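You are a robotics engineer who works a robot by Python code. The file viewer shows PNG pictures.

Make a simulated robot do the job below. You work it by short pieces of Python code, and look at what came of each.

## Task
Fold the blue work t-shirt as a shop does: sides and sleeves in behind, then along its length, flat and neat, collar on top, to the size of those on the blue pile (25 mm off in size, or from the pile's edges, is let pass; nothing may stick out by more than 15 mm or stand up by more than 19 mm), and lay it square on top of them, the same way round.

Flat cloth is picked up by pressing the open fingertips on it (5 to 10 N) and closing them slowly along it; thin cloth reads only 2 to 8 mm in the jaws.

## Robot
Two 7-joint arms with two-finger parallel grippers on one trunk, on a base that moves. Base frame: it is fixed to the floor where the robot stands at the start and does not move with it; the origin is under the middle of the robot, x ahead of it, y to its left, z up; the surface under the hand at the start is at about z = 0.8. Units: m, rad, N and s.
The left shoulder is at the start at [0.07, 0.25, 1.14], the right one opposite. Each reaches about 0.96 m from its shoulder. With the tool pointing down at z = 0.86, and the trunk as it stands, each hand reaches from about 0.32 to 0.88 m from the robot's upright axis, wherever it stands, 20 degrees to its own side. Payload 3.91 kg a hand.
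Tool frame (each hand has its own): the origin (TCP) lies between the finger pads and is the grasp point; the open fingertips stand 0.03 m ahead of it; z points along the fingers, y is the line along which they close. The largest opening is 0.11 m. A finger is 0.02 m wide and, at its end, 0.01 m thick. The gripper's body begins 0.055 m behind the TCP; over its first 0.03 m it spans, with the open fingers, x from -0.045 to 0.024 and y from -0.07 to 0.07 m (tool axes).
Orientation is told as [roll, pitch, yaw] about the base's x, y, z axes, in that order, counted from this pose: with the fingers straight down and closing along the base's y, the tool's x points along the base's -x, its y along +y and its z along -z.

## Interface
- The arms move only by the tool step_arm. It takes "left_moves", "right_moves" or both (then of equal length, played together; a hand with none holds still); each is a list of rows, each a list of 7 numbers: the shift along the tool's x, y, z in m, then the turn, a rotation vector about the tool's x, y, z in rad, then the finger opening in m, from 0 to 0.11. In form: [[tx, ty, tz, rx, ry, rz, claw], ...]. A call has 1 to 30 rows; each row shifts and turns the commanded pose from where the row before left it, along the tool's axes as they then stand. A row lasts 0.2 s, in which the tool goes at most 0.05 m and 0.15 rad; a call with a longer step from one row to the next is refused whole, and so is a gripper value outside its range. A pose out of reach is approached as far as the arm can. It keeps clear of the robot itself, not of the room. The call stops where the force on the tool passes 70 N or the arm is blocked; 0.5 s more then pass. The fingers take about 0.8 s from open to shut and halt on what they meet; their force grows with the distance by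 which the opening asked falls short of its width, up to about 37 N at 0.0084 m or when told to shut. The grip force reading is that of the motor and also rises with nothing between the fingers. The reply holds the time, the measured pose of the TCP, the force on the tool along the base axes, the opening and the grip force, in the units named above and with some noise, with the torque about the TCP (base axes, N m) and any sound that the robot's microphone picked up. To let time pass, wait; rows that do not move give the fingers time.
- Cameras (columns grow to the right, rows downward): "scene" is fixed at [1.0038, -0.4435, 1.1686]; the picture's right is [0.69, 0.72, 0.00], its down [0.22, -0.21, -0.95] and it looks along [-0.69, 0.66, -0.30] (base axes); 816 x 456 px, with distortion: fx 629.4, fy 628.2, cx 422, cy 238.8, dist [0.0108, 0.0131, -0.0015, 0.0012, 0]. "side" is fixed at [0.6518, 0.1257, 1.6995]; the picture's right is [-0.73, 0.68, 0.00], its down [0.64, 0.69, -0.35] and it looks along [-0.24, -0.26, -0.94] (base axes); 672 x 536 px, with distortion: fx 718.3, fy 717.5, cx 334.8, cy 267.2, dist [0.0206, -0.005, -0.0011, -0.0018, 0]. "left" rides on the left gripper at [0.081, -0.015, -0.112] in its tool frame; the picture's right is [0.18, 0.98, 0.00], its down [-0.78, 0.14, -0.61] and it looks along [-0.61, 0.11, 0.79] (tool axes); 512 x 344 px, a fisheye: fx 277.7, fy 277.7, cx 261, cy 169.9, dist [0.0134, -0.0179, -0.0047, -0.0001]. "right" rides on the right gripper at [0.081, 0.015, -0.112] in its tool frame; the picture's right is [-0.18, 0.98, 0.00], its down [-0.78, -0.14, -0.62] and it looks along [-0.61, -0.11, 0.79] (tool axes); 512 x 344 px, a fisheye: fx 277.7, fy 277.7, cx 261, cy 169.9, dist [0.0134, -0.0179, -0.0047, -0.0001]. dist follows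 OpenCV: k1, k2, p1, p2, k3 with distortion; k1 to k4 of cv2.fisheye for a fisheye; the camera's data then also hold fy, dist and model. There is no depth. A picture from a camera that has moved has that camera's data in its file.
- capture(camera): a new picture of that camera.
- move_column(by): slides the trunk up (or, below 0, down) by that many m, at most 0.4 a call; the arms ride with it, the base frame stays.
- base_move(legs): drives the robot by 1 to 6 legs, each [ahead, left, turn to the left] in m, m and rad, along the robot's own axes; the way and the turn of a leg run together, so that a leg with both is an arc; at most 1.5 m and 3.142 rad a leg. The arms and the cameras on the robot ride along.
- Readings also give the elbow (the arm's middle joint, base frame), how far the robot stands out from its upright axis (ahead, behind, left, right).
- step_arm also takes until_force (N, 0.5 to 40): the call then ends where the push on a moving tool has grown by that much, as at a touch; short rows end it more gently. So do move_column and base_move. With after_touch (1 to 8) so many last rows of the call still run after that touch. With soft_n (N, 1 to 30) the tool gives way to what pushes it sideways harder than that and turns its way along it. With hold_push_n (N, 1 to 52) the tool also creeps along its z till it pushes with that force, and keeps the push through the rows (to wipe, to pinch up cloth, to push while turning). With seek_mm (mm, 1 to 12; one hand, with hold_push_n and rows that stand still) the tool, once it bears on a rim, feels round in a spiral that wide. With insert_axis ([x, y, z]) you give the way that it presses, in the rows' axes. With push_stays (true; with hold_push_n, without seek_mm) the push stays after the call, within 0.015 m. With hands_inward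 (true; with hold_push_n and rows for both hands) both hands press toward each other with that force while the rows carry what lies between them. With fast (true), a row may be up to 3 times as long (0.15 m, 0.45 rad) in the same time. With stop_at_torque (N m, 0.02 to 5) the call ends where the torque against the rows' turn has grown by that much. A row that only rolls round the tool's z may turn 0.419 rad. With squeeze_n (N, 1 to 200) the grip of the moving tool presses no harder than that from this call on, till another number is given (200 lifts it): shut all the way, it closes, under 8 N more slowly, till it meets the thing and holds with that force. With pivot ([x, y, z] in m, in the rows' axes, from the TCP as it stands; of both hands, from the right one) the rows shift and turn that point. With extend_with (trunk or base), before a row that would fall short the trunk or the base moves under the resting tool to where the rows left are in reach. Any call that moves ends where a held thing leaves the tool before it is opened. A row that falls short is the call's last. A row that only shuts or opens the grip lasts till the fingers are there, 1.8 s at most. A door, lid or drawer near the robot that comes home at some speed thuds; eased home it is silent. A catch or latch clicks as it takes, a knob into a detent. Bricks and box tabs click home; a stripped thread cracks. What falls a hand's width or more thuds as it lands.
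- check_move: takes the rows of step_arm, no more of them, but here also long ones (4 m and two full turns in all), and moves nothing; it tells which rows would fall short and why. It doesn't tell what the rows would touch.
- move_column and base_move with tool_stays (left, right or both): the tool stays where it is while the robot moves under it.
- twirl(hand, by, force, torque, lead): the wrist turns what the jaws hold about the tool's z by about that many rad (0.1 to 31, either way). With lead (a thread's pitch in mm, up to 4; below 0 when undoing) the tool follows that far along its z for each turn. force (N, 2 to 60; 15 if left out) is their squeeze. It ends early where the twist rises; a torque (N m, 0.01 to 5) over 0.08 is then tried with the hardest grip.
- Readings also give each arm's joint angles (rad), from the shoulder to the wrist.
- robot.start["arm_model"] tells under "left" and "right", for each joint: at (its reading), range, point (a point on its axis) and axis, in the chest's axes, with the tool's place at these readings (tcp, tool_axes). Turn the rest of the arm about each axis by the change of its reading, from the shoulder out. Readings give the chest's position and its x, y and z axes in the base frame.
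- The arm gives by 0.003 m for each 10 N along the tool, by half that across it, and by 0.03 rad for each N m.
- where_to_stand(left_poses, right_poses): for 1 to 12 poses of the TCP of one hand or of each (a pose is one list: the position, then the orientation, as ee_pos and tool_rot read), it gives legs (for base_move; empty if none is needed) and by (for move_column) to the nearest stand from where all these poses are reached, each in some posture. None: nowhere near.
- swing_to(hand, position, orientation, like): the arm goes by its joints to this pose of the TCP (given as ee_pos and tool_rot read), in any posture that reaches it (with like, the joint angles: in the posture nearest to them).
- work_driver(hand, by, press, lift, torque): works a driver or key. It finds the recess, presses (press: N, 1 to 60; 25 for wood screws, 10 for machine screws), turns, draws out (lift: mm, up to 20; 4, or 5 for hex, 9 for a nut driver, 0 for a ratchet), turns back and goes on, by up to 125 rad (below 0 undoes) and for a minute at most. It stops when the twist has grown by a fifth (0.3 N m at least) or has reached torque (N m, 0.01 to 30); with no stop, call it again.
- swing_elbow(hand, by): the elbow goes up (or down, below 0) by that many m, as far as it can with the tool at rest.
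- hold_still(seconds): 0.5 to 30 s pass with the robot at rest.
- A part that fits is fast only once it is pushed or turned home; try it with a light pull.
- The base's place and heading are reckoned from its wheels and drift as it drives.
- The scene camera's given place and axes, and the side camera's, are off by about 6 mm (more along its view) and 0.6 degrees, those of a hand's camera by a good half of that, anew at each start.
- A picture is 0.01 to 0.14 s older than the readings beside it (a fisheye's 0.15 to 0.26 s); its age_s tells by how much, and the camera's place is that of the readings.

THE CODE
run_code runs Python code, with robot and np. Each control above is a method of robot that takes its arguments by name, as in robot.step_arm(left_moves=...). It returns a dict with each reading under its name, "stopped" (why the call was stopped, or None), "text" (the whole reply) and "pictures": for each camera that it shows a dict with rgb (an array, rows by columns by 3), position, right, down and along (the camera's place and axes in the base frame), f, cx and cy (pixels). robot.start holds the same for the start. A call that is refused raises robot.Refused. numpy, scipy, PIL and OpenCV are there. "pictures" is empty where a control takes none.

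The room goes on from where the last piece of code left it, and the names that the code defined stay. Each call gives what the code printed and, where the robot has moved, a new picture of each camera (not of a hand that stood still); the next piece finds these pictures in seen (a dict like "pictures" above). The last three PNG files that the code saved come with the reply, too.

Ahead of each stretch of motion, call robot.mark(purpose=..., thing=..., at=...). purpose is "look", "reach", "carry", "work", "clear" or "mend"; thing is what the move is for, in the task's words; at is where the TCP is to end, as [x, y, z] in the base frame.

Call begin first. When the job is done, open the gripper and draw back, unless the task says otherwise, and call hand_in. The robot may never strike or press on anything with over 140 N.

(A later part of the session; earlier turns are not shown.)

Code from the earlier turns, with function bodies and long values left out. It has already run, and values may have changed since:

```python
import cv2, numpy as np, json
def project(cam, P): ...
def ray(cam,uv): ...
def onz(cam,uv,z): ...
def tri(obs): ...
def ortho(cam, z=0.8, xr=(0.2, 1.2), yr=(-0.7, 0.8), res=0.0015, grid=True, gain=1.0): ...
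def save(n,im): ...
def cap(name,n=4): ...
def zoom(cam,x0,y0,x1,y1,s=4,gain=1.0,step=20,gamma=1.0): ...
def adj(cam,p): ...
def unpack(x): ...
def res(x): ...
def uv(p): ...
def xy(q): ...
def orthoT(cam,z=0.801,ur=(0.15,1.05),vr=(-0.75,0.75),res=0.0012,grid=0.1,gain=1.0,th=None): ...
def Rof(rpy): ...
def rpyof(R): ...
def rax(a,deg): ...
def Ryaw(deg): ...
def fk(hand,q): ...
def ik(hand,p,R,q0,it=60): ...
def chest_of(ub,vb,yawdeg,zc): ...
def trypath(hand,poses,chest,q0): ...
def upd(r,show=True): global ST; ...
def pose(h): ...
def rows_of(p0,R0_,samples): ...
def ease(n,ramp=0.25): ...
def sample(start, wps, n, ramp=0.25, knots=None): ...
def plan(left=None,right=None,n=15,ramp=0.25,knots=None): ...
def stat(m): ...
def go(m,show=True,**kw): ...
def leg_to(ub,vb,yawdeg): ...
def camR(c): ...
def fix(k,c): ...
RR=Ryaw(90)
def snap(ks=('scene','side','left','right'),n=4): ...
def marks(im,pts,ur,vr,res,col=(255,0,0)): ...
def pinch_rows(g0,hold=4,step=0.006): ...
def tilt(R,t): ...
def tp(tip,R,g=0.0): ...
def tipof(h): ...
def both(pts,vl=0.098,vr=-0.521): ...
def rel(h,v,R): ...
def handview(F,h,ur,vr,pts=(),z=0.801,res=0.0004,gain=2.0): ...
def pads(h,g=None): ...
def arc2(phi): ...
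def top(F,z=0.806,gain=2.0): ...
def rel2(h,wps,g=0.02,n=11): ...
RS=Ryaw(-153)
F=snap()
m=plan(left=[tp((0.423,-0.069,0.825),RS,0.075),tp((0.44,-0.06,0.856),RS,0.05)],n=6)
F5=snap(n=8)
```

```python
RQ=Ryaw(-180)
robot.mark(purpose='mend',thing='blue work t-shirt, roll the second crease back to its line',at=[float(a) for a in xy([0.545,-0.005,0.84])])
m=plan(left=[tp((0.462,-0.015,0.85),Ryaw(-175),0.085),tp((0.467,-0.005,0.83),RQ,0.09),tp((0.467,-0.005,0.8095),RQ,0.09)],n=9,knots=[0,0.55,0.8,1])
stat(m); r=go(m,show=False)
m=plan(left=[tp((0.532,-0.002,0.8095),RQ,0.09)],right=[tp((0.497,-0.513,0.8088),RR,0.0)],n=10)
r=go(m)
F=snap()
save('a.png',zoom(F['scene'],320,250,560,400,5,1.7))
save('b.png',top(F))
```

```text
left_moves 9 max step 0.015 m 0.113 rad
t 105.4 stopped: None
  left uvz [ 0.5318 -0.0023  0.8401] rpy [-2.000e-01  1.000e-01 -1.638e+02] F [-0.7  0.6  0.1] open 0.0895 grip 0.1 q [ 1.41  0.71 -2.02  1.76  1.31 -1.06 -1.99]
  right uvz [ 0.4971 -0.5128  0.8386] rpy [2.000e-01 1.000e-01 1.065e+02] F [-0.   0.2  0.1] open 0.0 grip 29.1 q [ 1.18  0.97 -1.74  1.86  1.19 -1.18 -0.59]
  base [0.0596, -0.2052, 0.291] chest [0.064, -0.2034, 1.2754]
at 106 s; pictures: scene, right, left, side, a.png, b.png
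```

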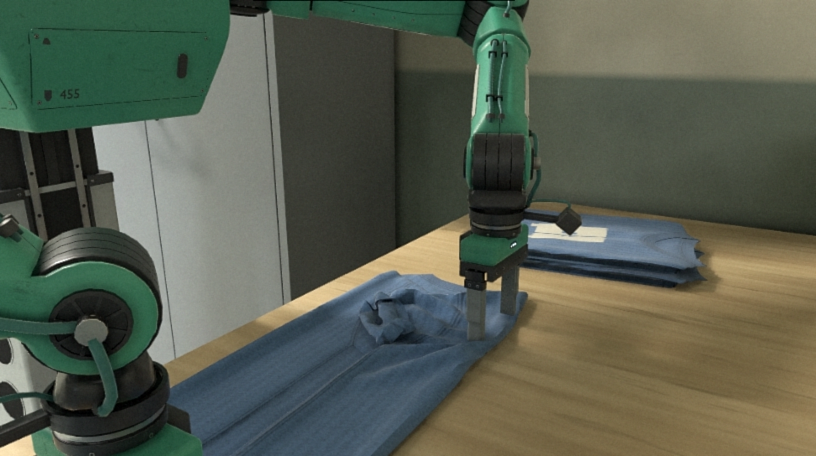

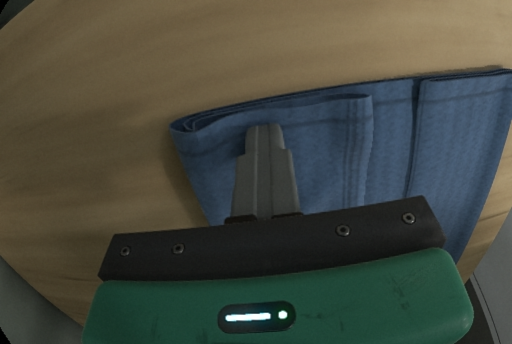

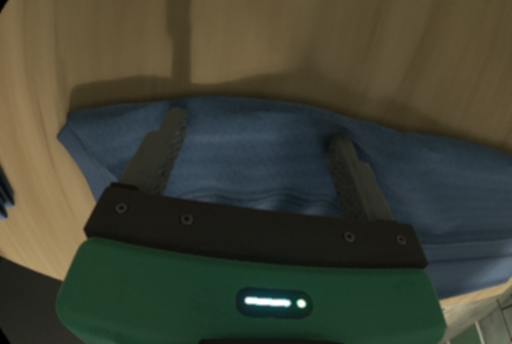

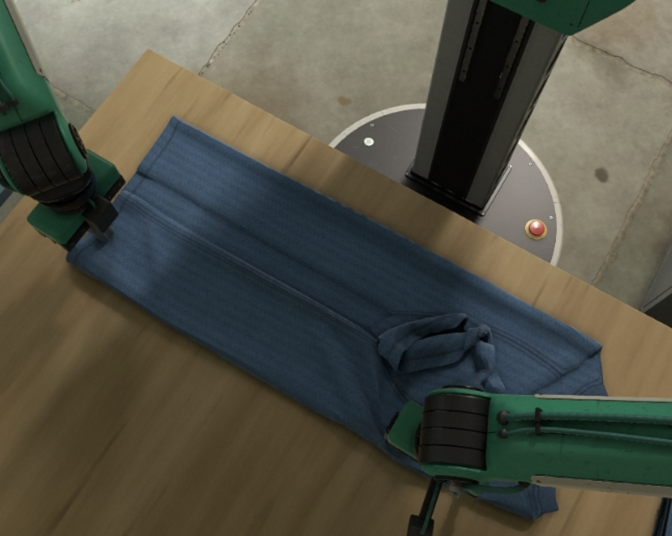

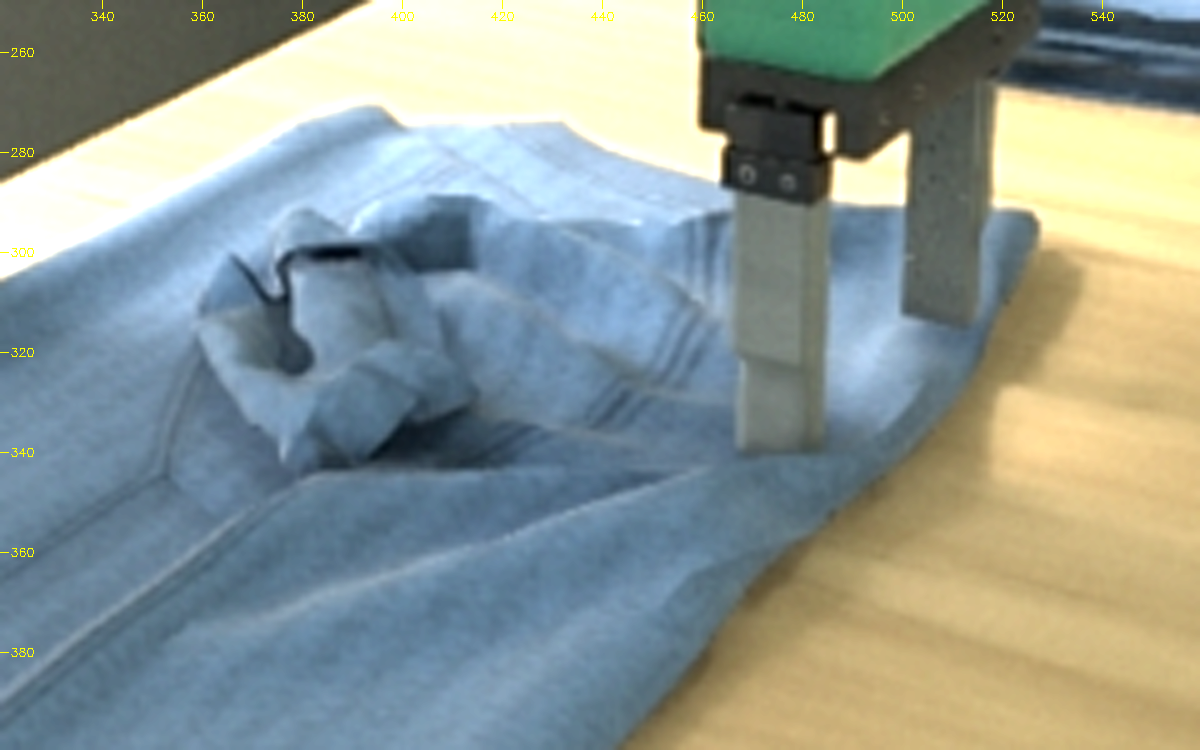

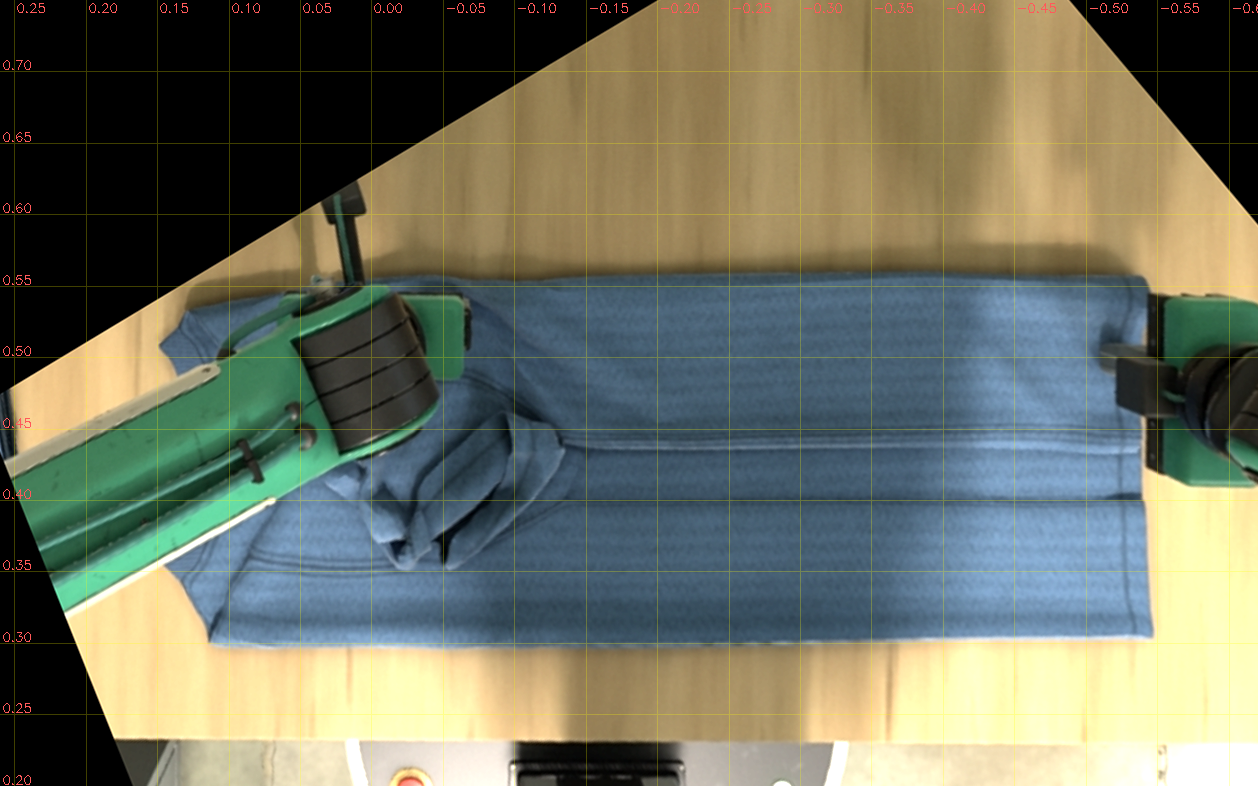

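```python
F6=snap(n=8)
save('a.png',zoom(F6['side'],360,295,520,415,8,2.6,step=10))
save('b.png',zoom(F6['scene'],345,280,475,360,10,1.8,step=10))
```

```text
at 106 s; pictures: a.png, b.png
```

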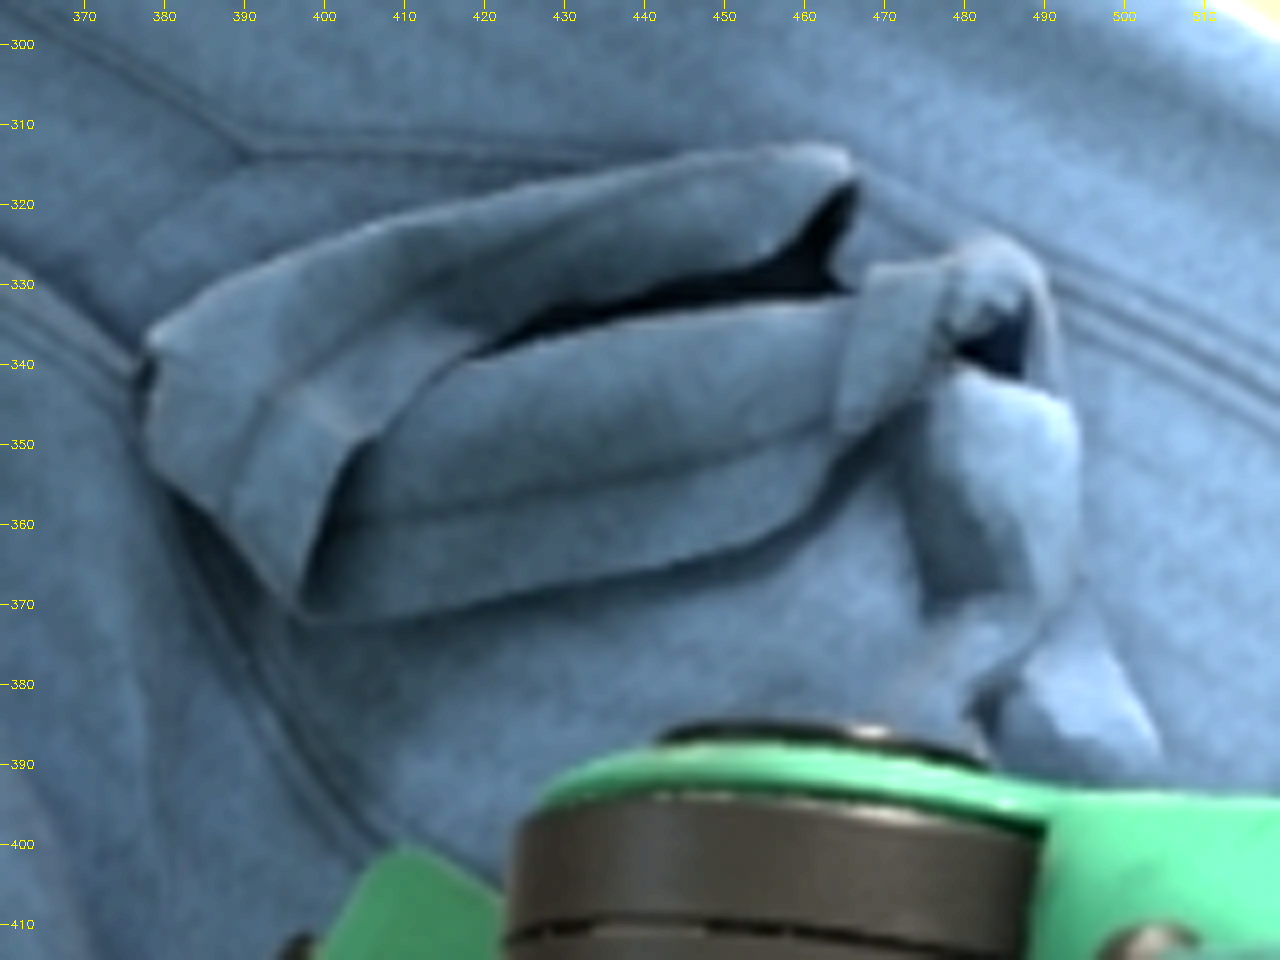

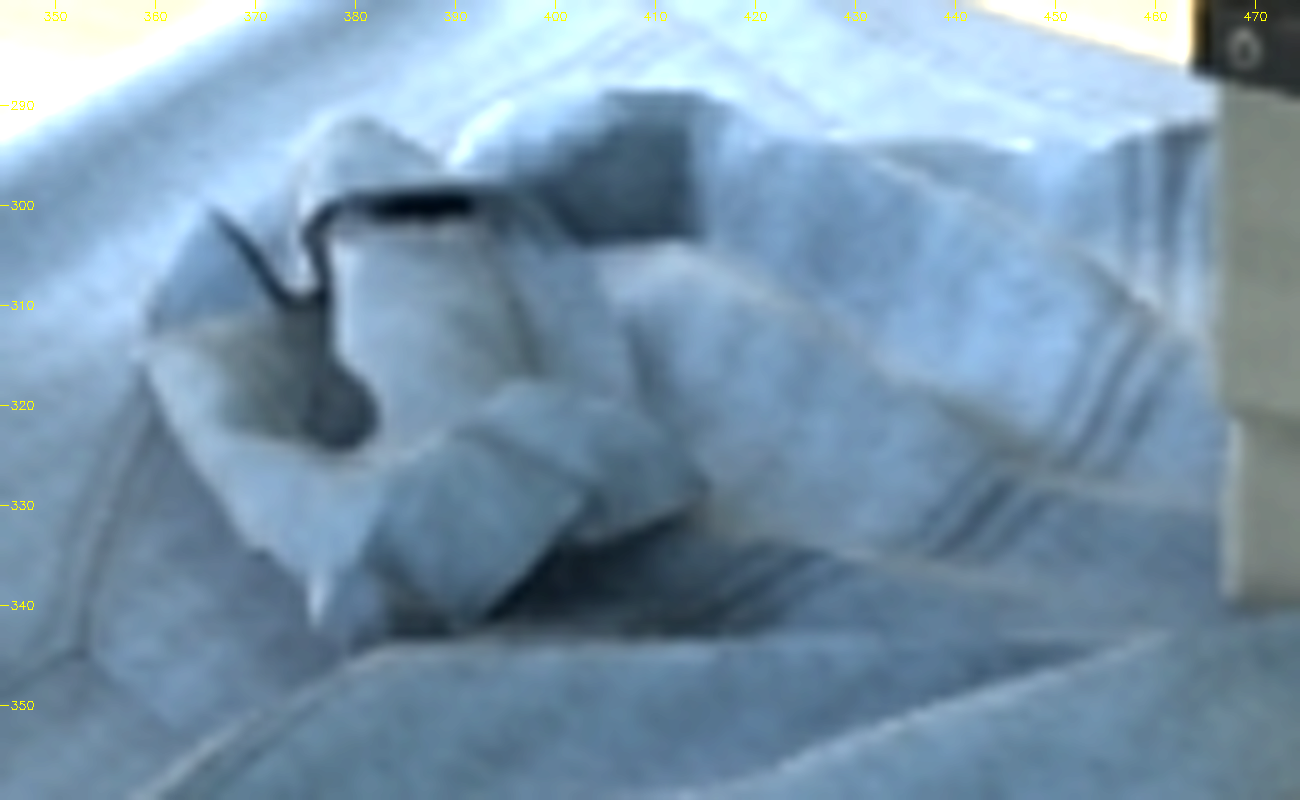

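```python
for n,a,b in [('front low',(414.5,328.5),(397.5,371.5)),('Lc',(398,317.5),(404,349.5)),('front edge up',(403,305),(458,360)),('front fold up',(378,302),(465,331)),('armpit',(378,345),(376,343)),('back peak',(365.5,300),(466,317)),('T',(380,291),(484,328)),('top pleat',(412,289),(489,372)),('front fold low',(381,319),(430,336))]:
    p,e=tri([(F6['scene'],a),(F6['side'],b)]); print(n,np.round(uv(p),4),np.round(e,4))
```

```text
front low [ 0.4661 -0.0912  0.8247] [0.0002 0.0002]
Lc [ 0.4429 -0.0965  0.837 ] [0.0017 0.0017]
front edge up [ 0.4145 -0.0346  0.8244] [0.0009 0.0009]
front fold up [ 0.3782 -0.0438  0.8246] [0.0001 0.0001]
armpit [ 0.443  -0.134   0.8135] [0.0032 0.0032]
back peak [ 0.3622 -0.0511  0.8268] [0.0001 0.0001]
T [ 0.367  -0.0248  0.8326] [0.0018 0.0018]
top pleat [0.4087 0.0033 0.8332] [0.0032 0.0032]
front fold low [ 0.4053 -0.078   0.8187] [0.0008 0.0008]
at 106 s; pictures: none, as the robot has not moved
```

```python
robot.mark(purpose='mend',thing='blue work t-shirt, unroll the turned-back cuff',at=[float(a) for a in xy([0.36,-0.0925,0.841])])
R1=Ryaw(-136)
m=plan(left=[tp((0.528,-0.003,0.835),RQ,0.088),tp((0.48,-0.035,0.865),Ryaw(-158),0.06),tp((0.4305,-0.0585,0.848),R1,0.037),tp((0.4285,-0.060,0.812),R1,0.037)],n=14,knots=[0,0.15,0.45,0.75,1])
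stat(m); r=go(m,show=False)
m=plan(left=[tp((0.395,-0.078,0.812),Ryaw(-141),0.052),tp((0.372,-0.088,0.8115),Ryaw(-146),0.072)],n=10)
r=go(m)
F=snap()
save('a.png',zoom(F['scene'],300,260,500,385,6,1.7))
save('b.png',top(F))
save('c.png',zoom(F['left'],100,20,400,220,4,2.8))
```

```text
left_moves 14 max step 0.024 m 0.158 rad
Traceback (most recent call last):
  File "code44", line 5, in <module>
    stat(m); r=go(m,show=False)
               ~~^^^^^^^^^^^^^^
  File "code8", line 46, in go
    r=robot.step_arm(**m,**kw)
Refused: row 6 steps farther than a row can; nothing moved
at 106 s; pictures: scene, side
```

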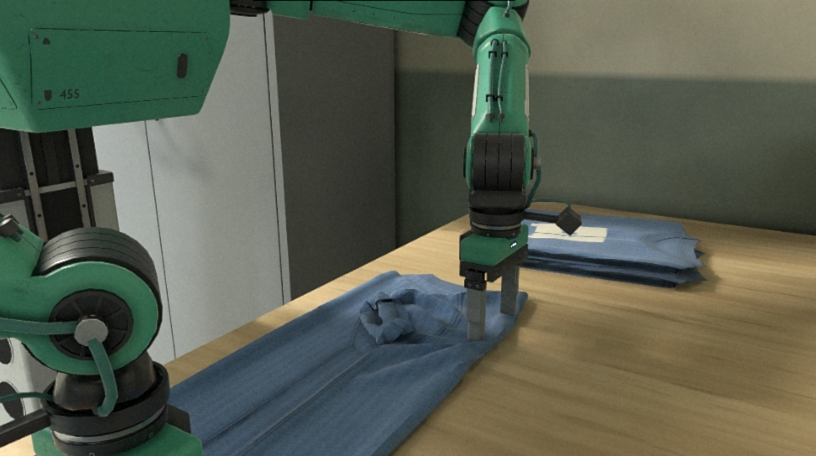

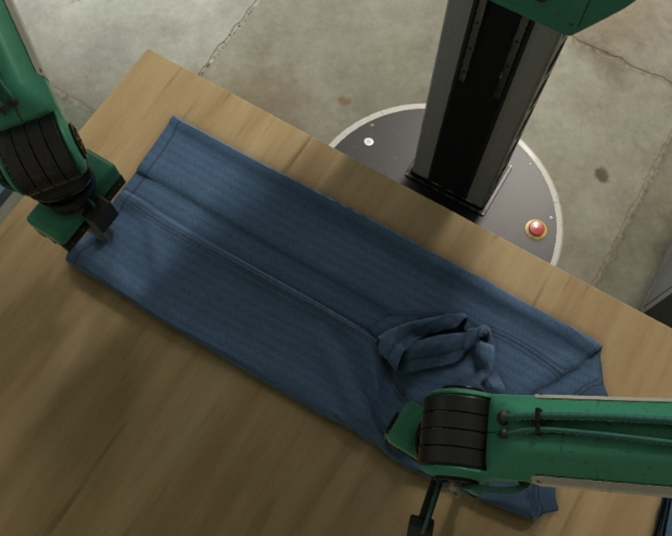

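```python
m=plan(left=[tp((0.528,-0.003,0.835),RQ,0.088),tp((0.48,-0.035,0.865),Ryaw(-158),0.06),tp((0.4305,-0.0585,0.848),R1,0.037),tp((0.4285,-0.060,0.812),R1,0.037)],n=16,knots=[0,0.15,0.45,0.75,1])
stat(m); r=go(m,show=False)
m=plan(left=[tp((0.395,-0.078,0.812),Ryaw(-141),0.052),tp((0.372,-0.088,0.8115),Ryaw(-146),0.072)],n=10)
r=go(m)
F=snap()
save('a.png',zoom(F['scene'],300,260,500,385,6,1.7))
save('b.png',top(F))
save('c.png',zoom(F['left'],100,20,400,220,4,2.8))
```

```text
left_moves 16 max step 0.021 m 0.140 rad
t 111.9 stopped: None
  left uvz [ 0.3722 -0.0882  0.8421] rpy [ 1.00e-01 -1.00e-01 -1.29e+02] F [ 0.2  0.7 -0.4] open 0.0705 grip 0.0 q [ 1.3   0.62 -2.03  2.15  1.01 -1.2  -0.85]
  right uvz [ 0.497  -0.5129  0.8384] rpy [1.000e-01 1.000e-01 1.065e+02] F [-0.1  0.  -0.2] open 0.0 grip 28.8 q [ 1.18  0.98 -1.74  1.86  1.19 -1.18 -0.59]
  base [0.0596, -0.2052, 0.291] chest [0.064, -0.2037, 1.2737]
at 112 s; pictures: scene, left, side, a.png, b.png, c.png
```

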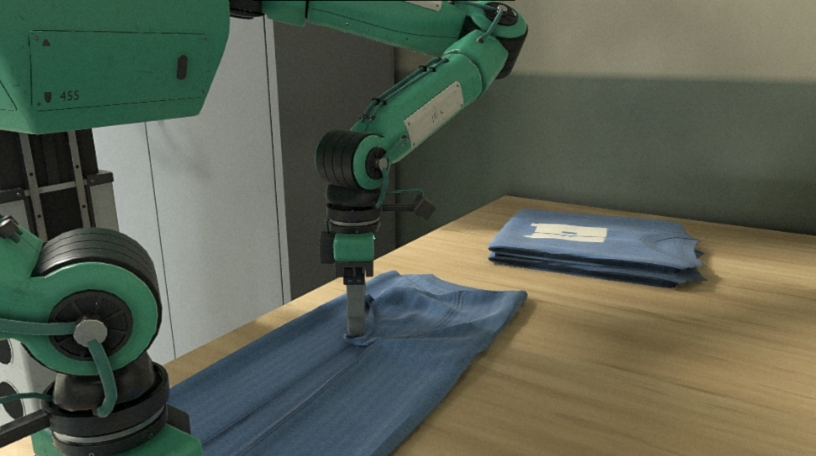

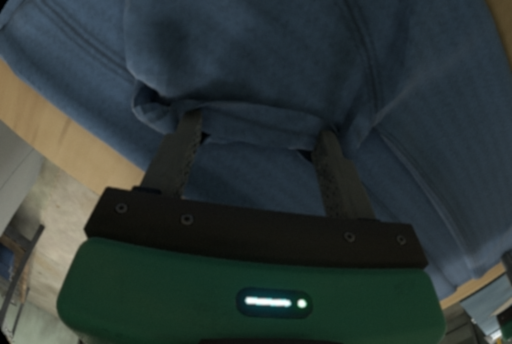

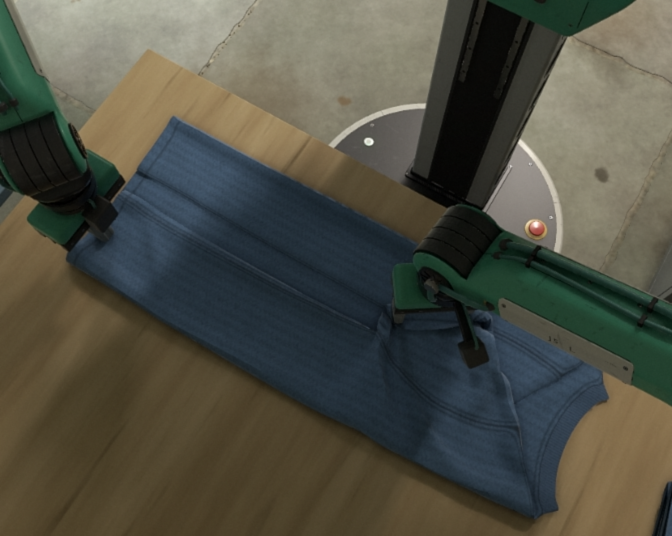

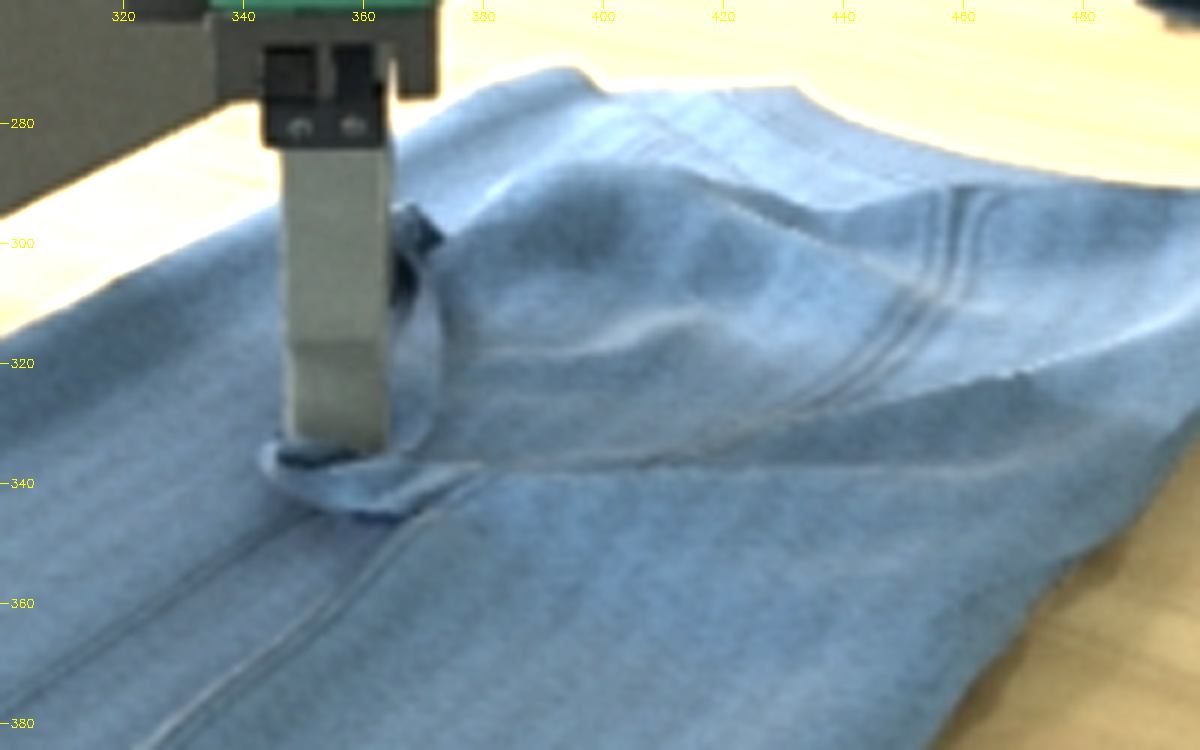

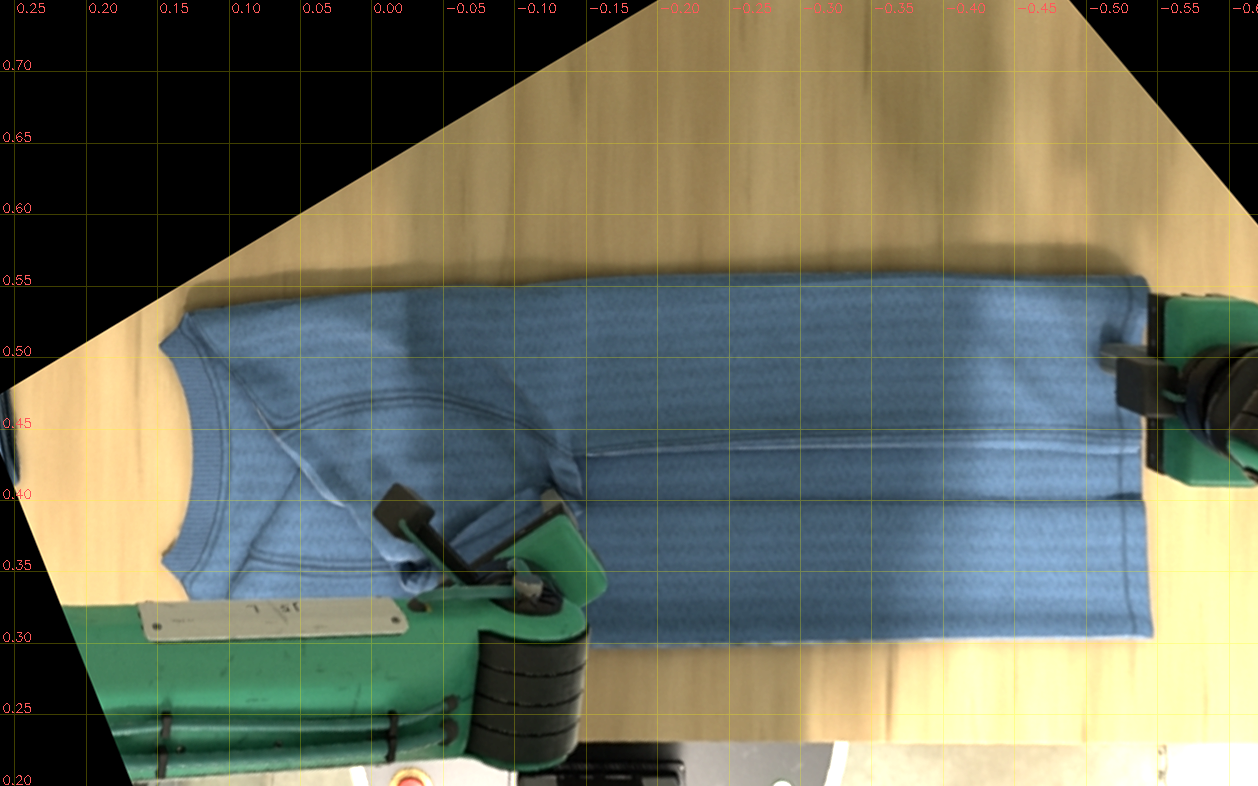

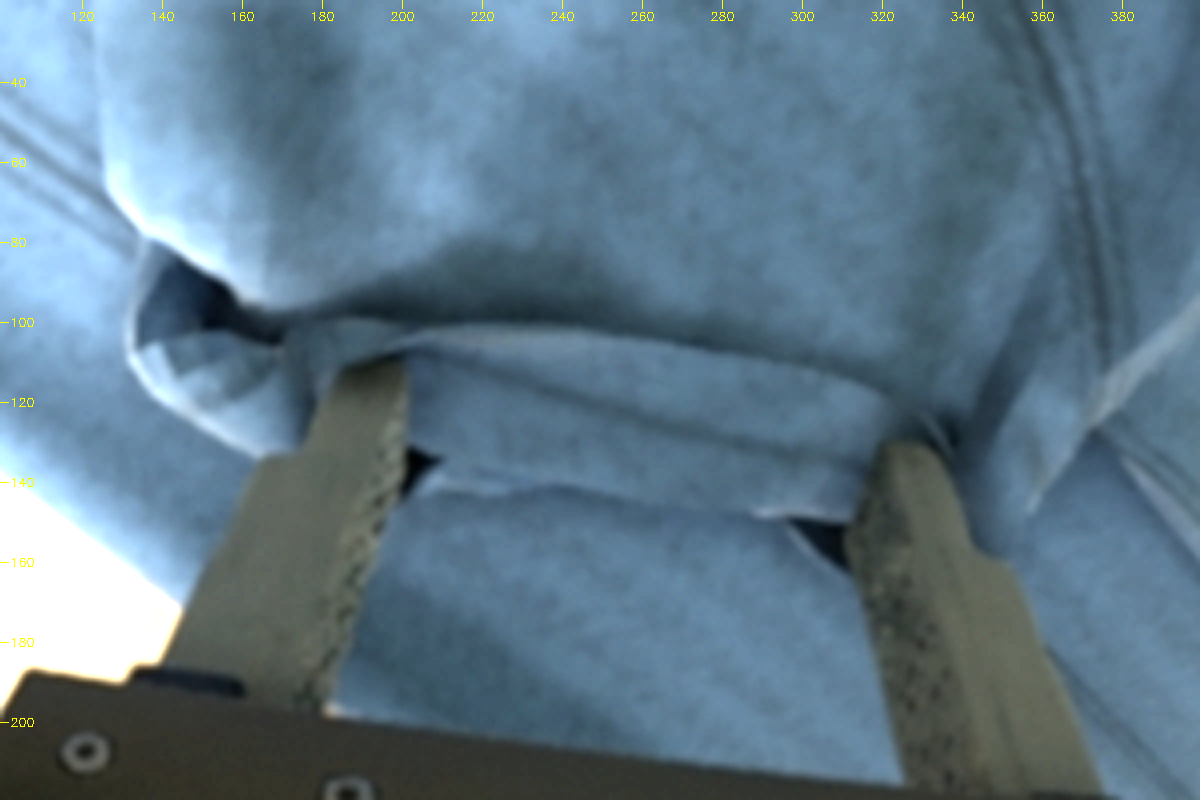

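```python
R2=Ryaw(-151)
m=plan(left=[tp((0.366,-0.091,0.8115),Ryaw(-147),0.078),tp((0.353,-0.098,0.812),Ryaw(-150),0.092),tp((0.345,-0.102,0.8135),R2,0.102),tp((0.338,-0.105,0.83),R2,0.102),tp((0.36,-0.085,0.868),Ryaw(-158),0.095)],
       right=[tp((0.497,-0.511,0.8048),RR,0),tp((0.515,-0.511,0.8048),RR,0),tp((0.530,-0.511,0.8048),RR,0),tp((0.535,-0.511,0.8048),RR,0),tp((0.535,-0.511,0.8048),RR,0)],n=16,ramp=0.15,knots=[0,0.15,0.38,0.55,0.72,1])
stat(m); r=go(m)
F=snap()
save('a.png',zoom(F['scene'],300,260,500,385,6,1.7))
save('b.png',top(F))
save('c.png',zoom(F['left'],100,20,400,220,4,2.8))
```

```text
left_moves 16 max step 0.015 m 0.042 rad
right_moves 16 max step 0.007 m 0.001 rad
t 115.6 stopped: None
  left uvz [ 0.3603 -0.0845  0.8973] rpy [ 0.000e+00 -1.000e-01 -1.418e+02] F [-0.2  0.3  0. ] open 0.0943 grip 0.1 q [ 1.41  0.65 -2.02  2.27  1.1  -1.25 -1.03]
  right uvz [ 0.5352 -0.5108  0.8352] rpy [-3.000e-01 -1.000e-01  1.065e+02] F [-0.   0.2  0.1] open 0.0 grip 28.8 q [ 1.18  0.92 -1.71  1.74  1.23 -1.18 -0.66]
  base [0.0596, -0.2052, 0.291] chest [0.064, -0.2036, 1.2737]
at 116 s; pictures: scene, right, left, side, a.png, b.png, c.png
```

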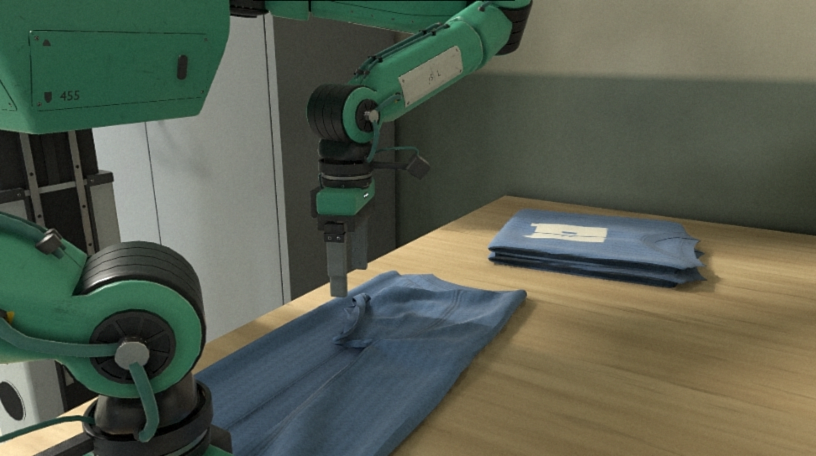

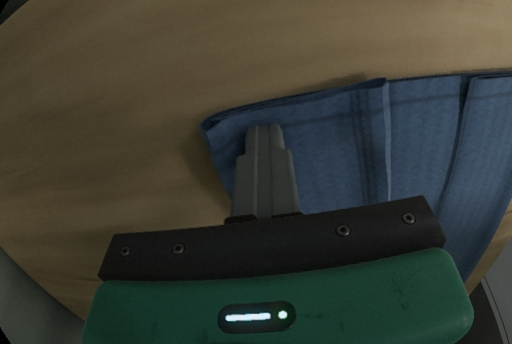

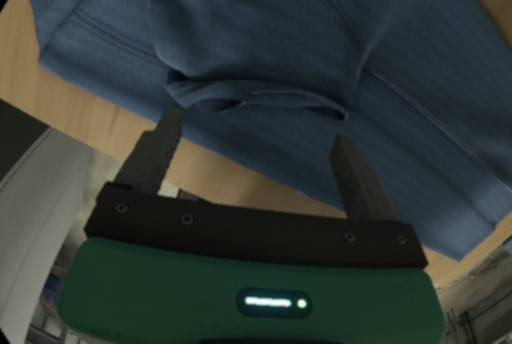

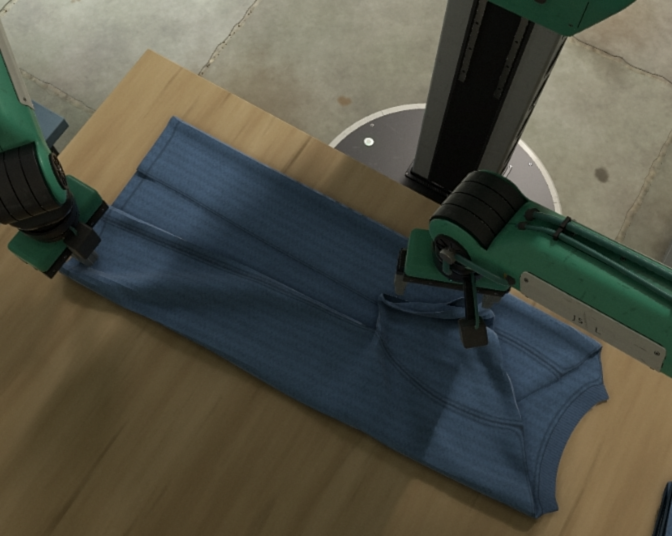

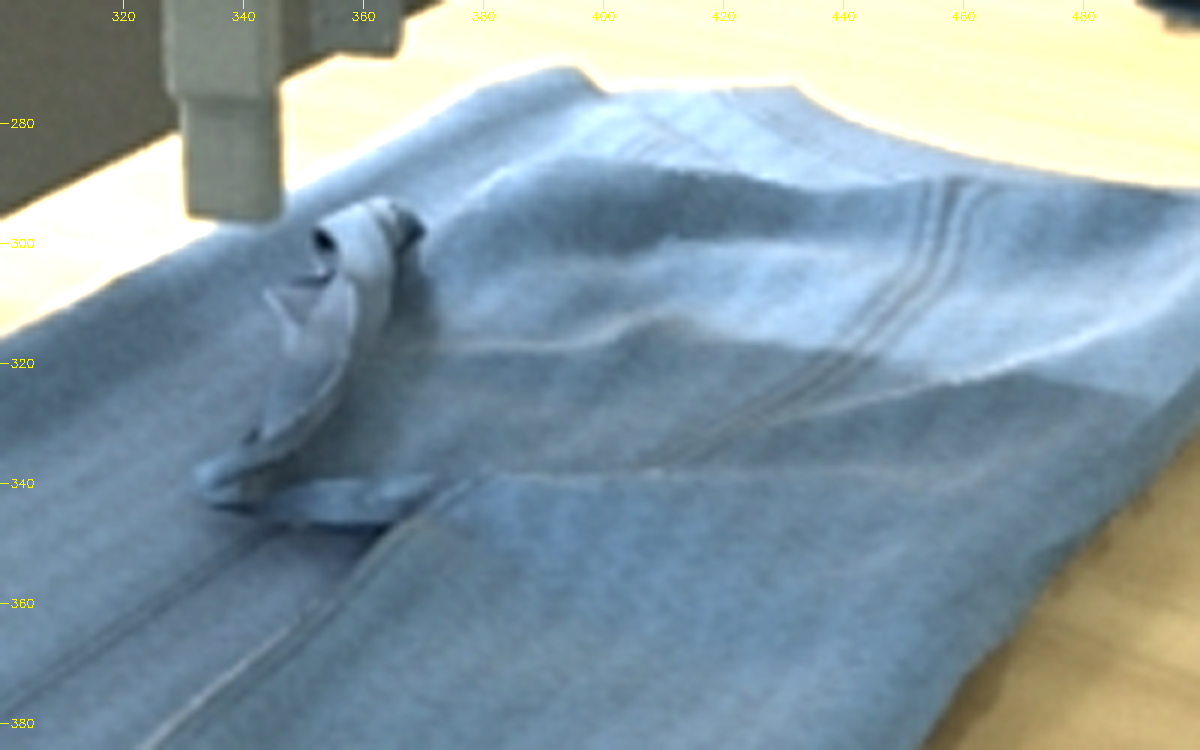

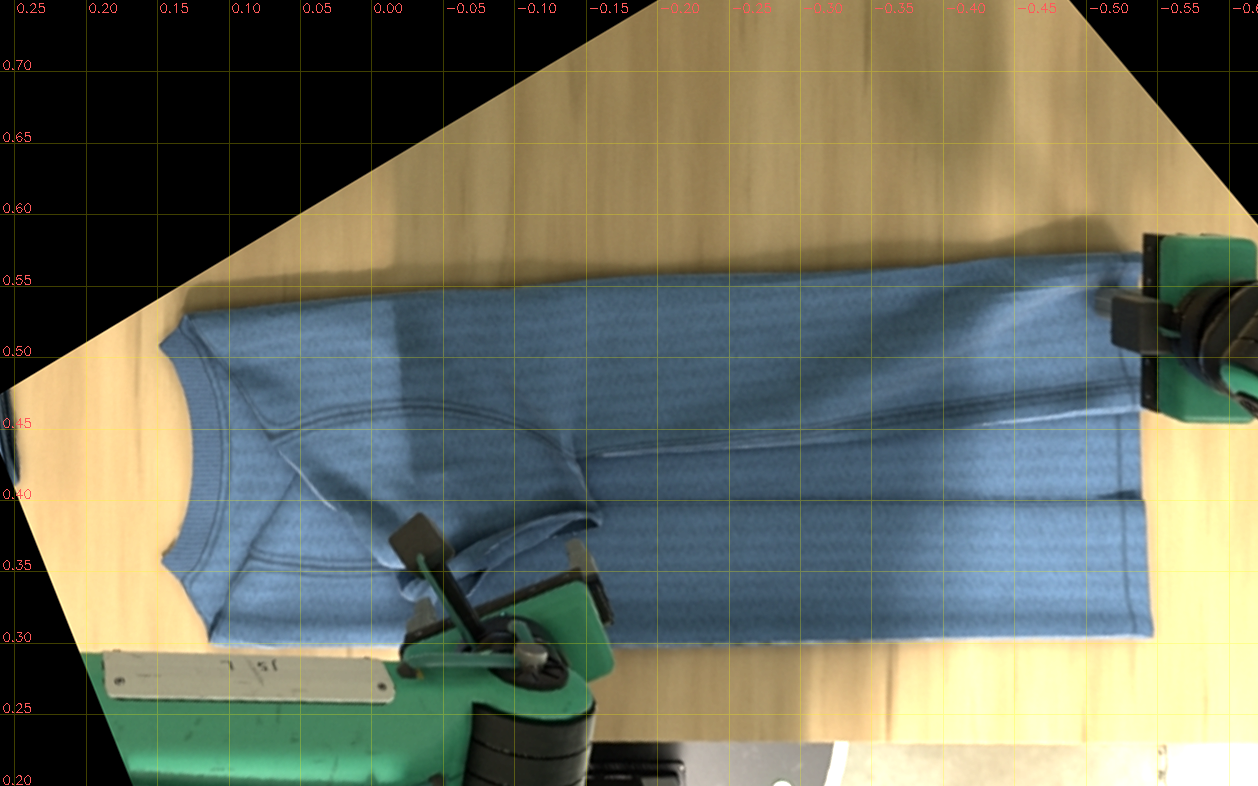

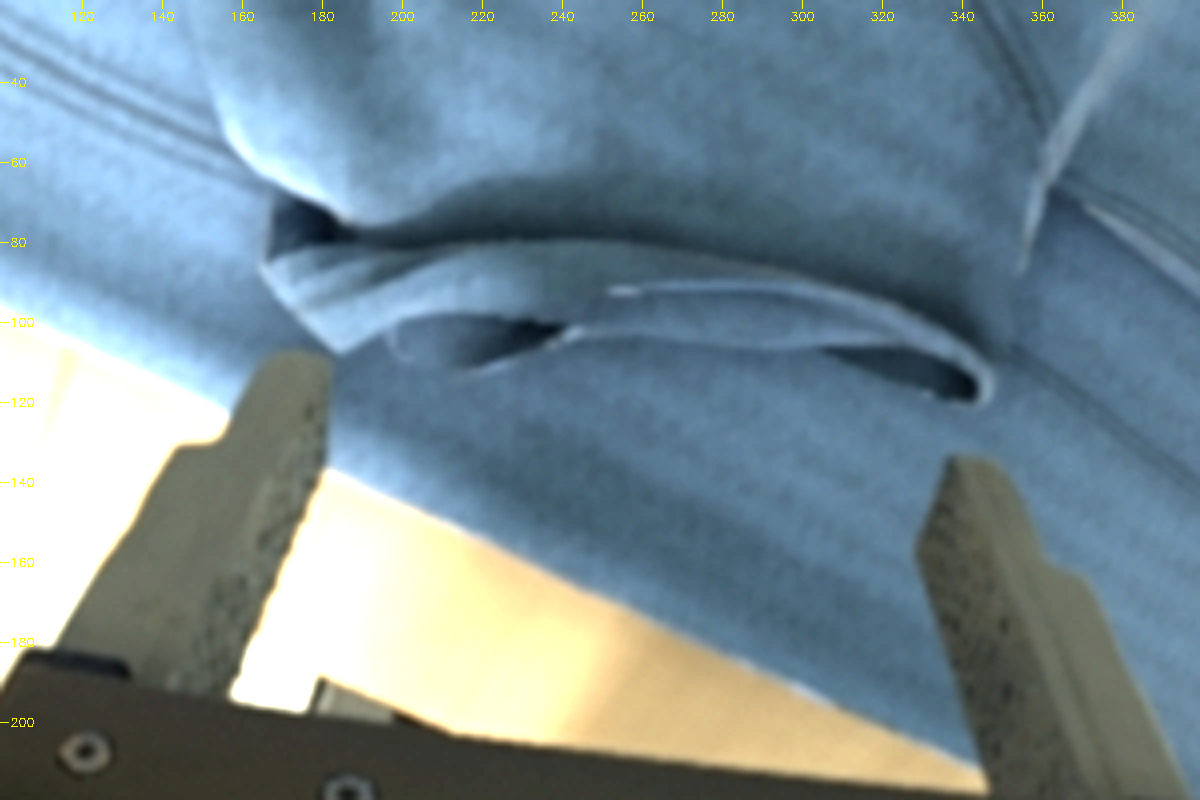

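```python
robot.mark(purpose='mend',thing='blue work t-shirt, roll the second crease back to its line',at=[float(a) for a in xy([0.543,0.033,0.836])])
Ra=Ryaw(-175); Rb=Ryaw(-181)
m=plan(left=[tp((0.42,-0.03,0.872),Ryaw(-166),0.095),tp((0.47,0.02,0.858),Ryaw(-173),0.095),tp((0.484,0.032,0.832),Ra,0.095),tp((0.484,0.032,0.8062),Ra,0.095)],
       right=[tp((0.533,-0.505,0.84),RR,0),tp((0.51,-0.34,0.868),RR,0),tp((0.492,-0.21,0.838),RR,0),tp((0.492,-0.205,0.8055),RR,0)],n=18,knots=[0,0.17,0.5,0.83,1],ramp=0.2)
stat(m); t=robot.check_move(**m)['text']; print(t)
if 'every row' in t:
    r=go(m)
    m=plan(left=[tp((0.540,0.032,0.8062),Rb,0.095)],right=[tp((0.527,-0.205,0.8055),RR,0.0)],n=10)
    r=go(m)
F=snap()
save('a.png',zoom(F['scene'],300,250,560,410,5,1.7))
save('b.png',top(F))
```

```text
left_moves 18 max step 0.029 m 0.048 rad
right_moves 18 max step 0.045 m 0.002 rad
every row is in reach
t 119.6 stopped: None
  left uvz [0.4842 0.0324 0.8362] rpy [ 0.000e+00  1.000e-01 -1.586e+02] F [0.2 0.6 0.6] open 0.0943 grip 0.0 q [ 1.44  0.82 -2.11  1.91  1.23 -1.02 -1.84]
  right uvz [ 0.4918 -0.2039  0.8356] rpy [ 2.000e-01 -1.000e-01  1.065e+02] F [-0.1  0.   0. ] open 0.0 grip 28.7 q [ 1.16  0.29 -1.73  1.66  1.15 -1.34 -0.13]
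  base [0.0596, -0.2052, 0.291] chest [0.0639, -0.2019, 1.275]
t 122.9 stopped: None
  left uvz [0.5399 0.0317 0.8365] rpy [ 2.000e-01 -1.000e-01 -1.642e+02] F [-0.2  0.4  0.5] open 0.0943 grip 0.1 q [ 1.45  0.75 -2.08  1.74  1.36 -1.   -2.08]
  right uvz [ 0.5272 -0.2058  0.8355] rpy [-3.000e-01  1.000e-01  1.065e+02] F [0.1 0.2 0.4] open 0.0 grip 28.7 q [ 1.18  0.27 -1.71  1.56  1.17 -1.34 -0.21]
  base [0.0596, -0.2052, 0.291] chest [0.0642, -0.2019, 1.2748]
at 125 s; pictures: scene, right, left, side, a.png, b.png
```

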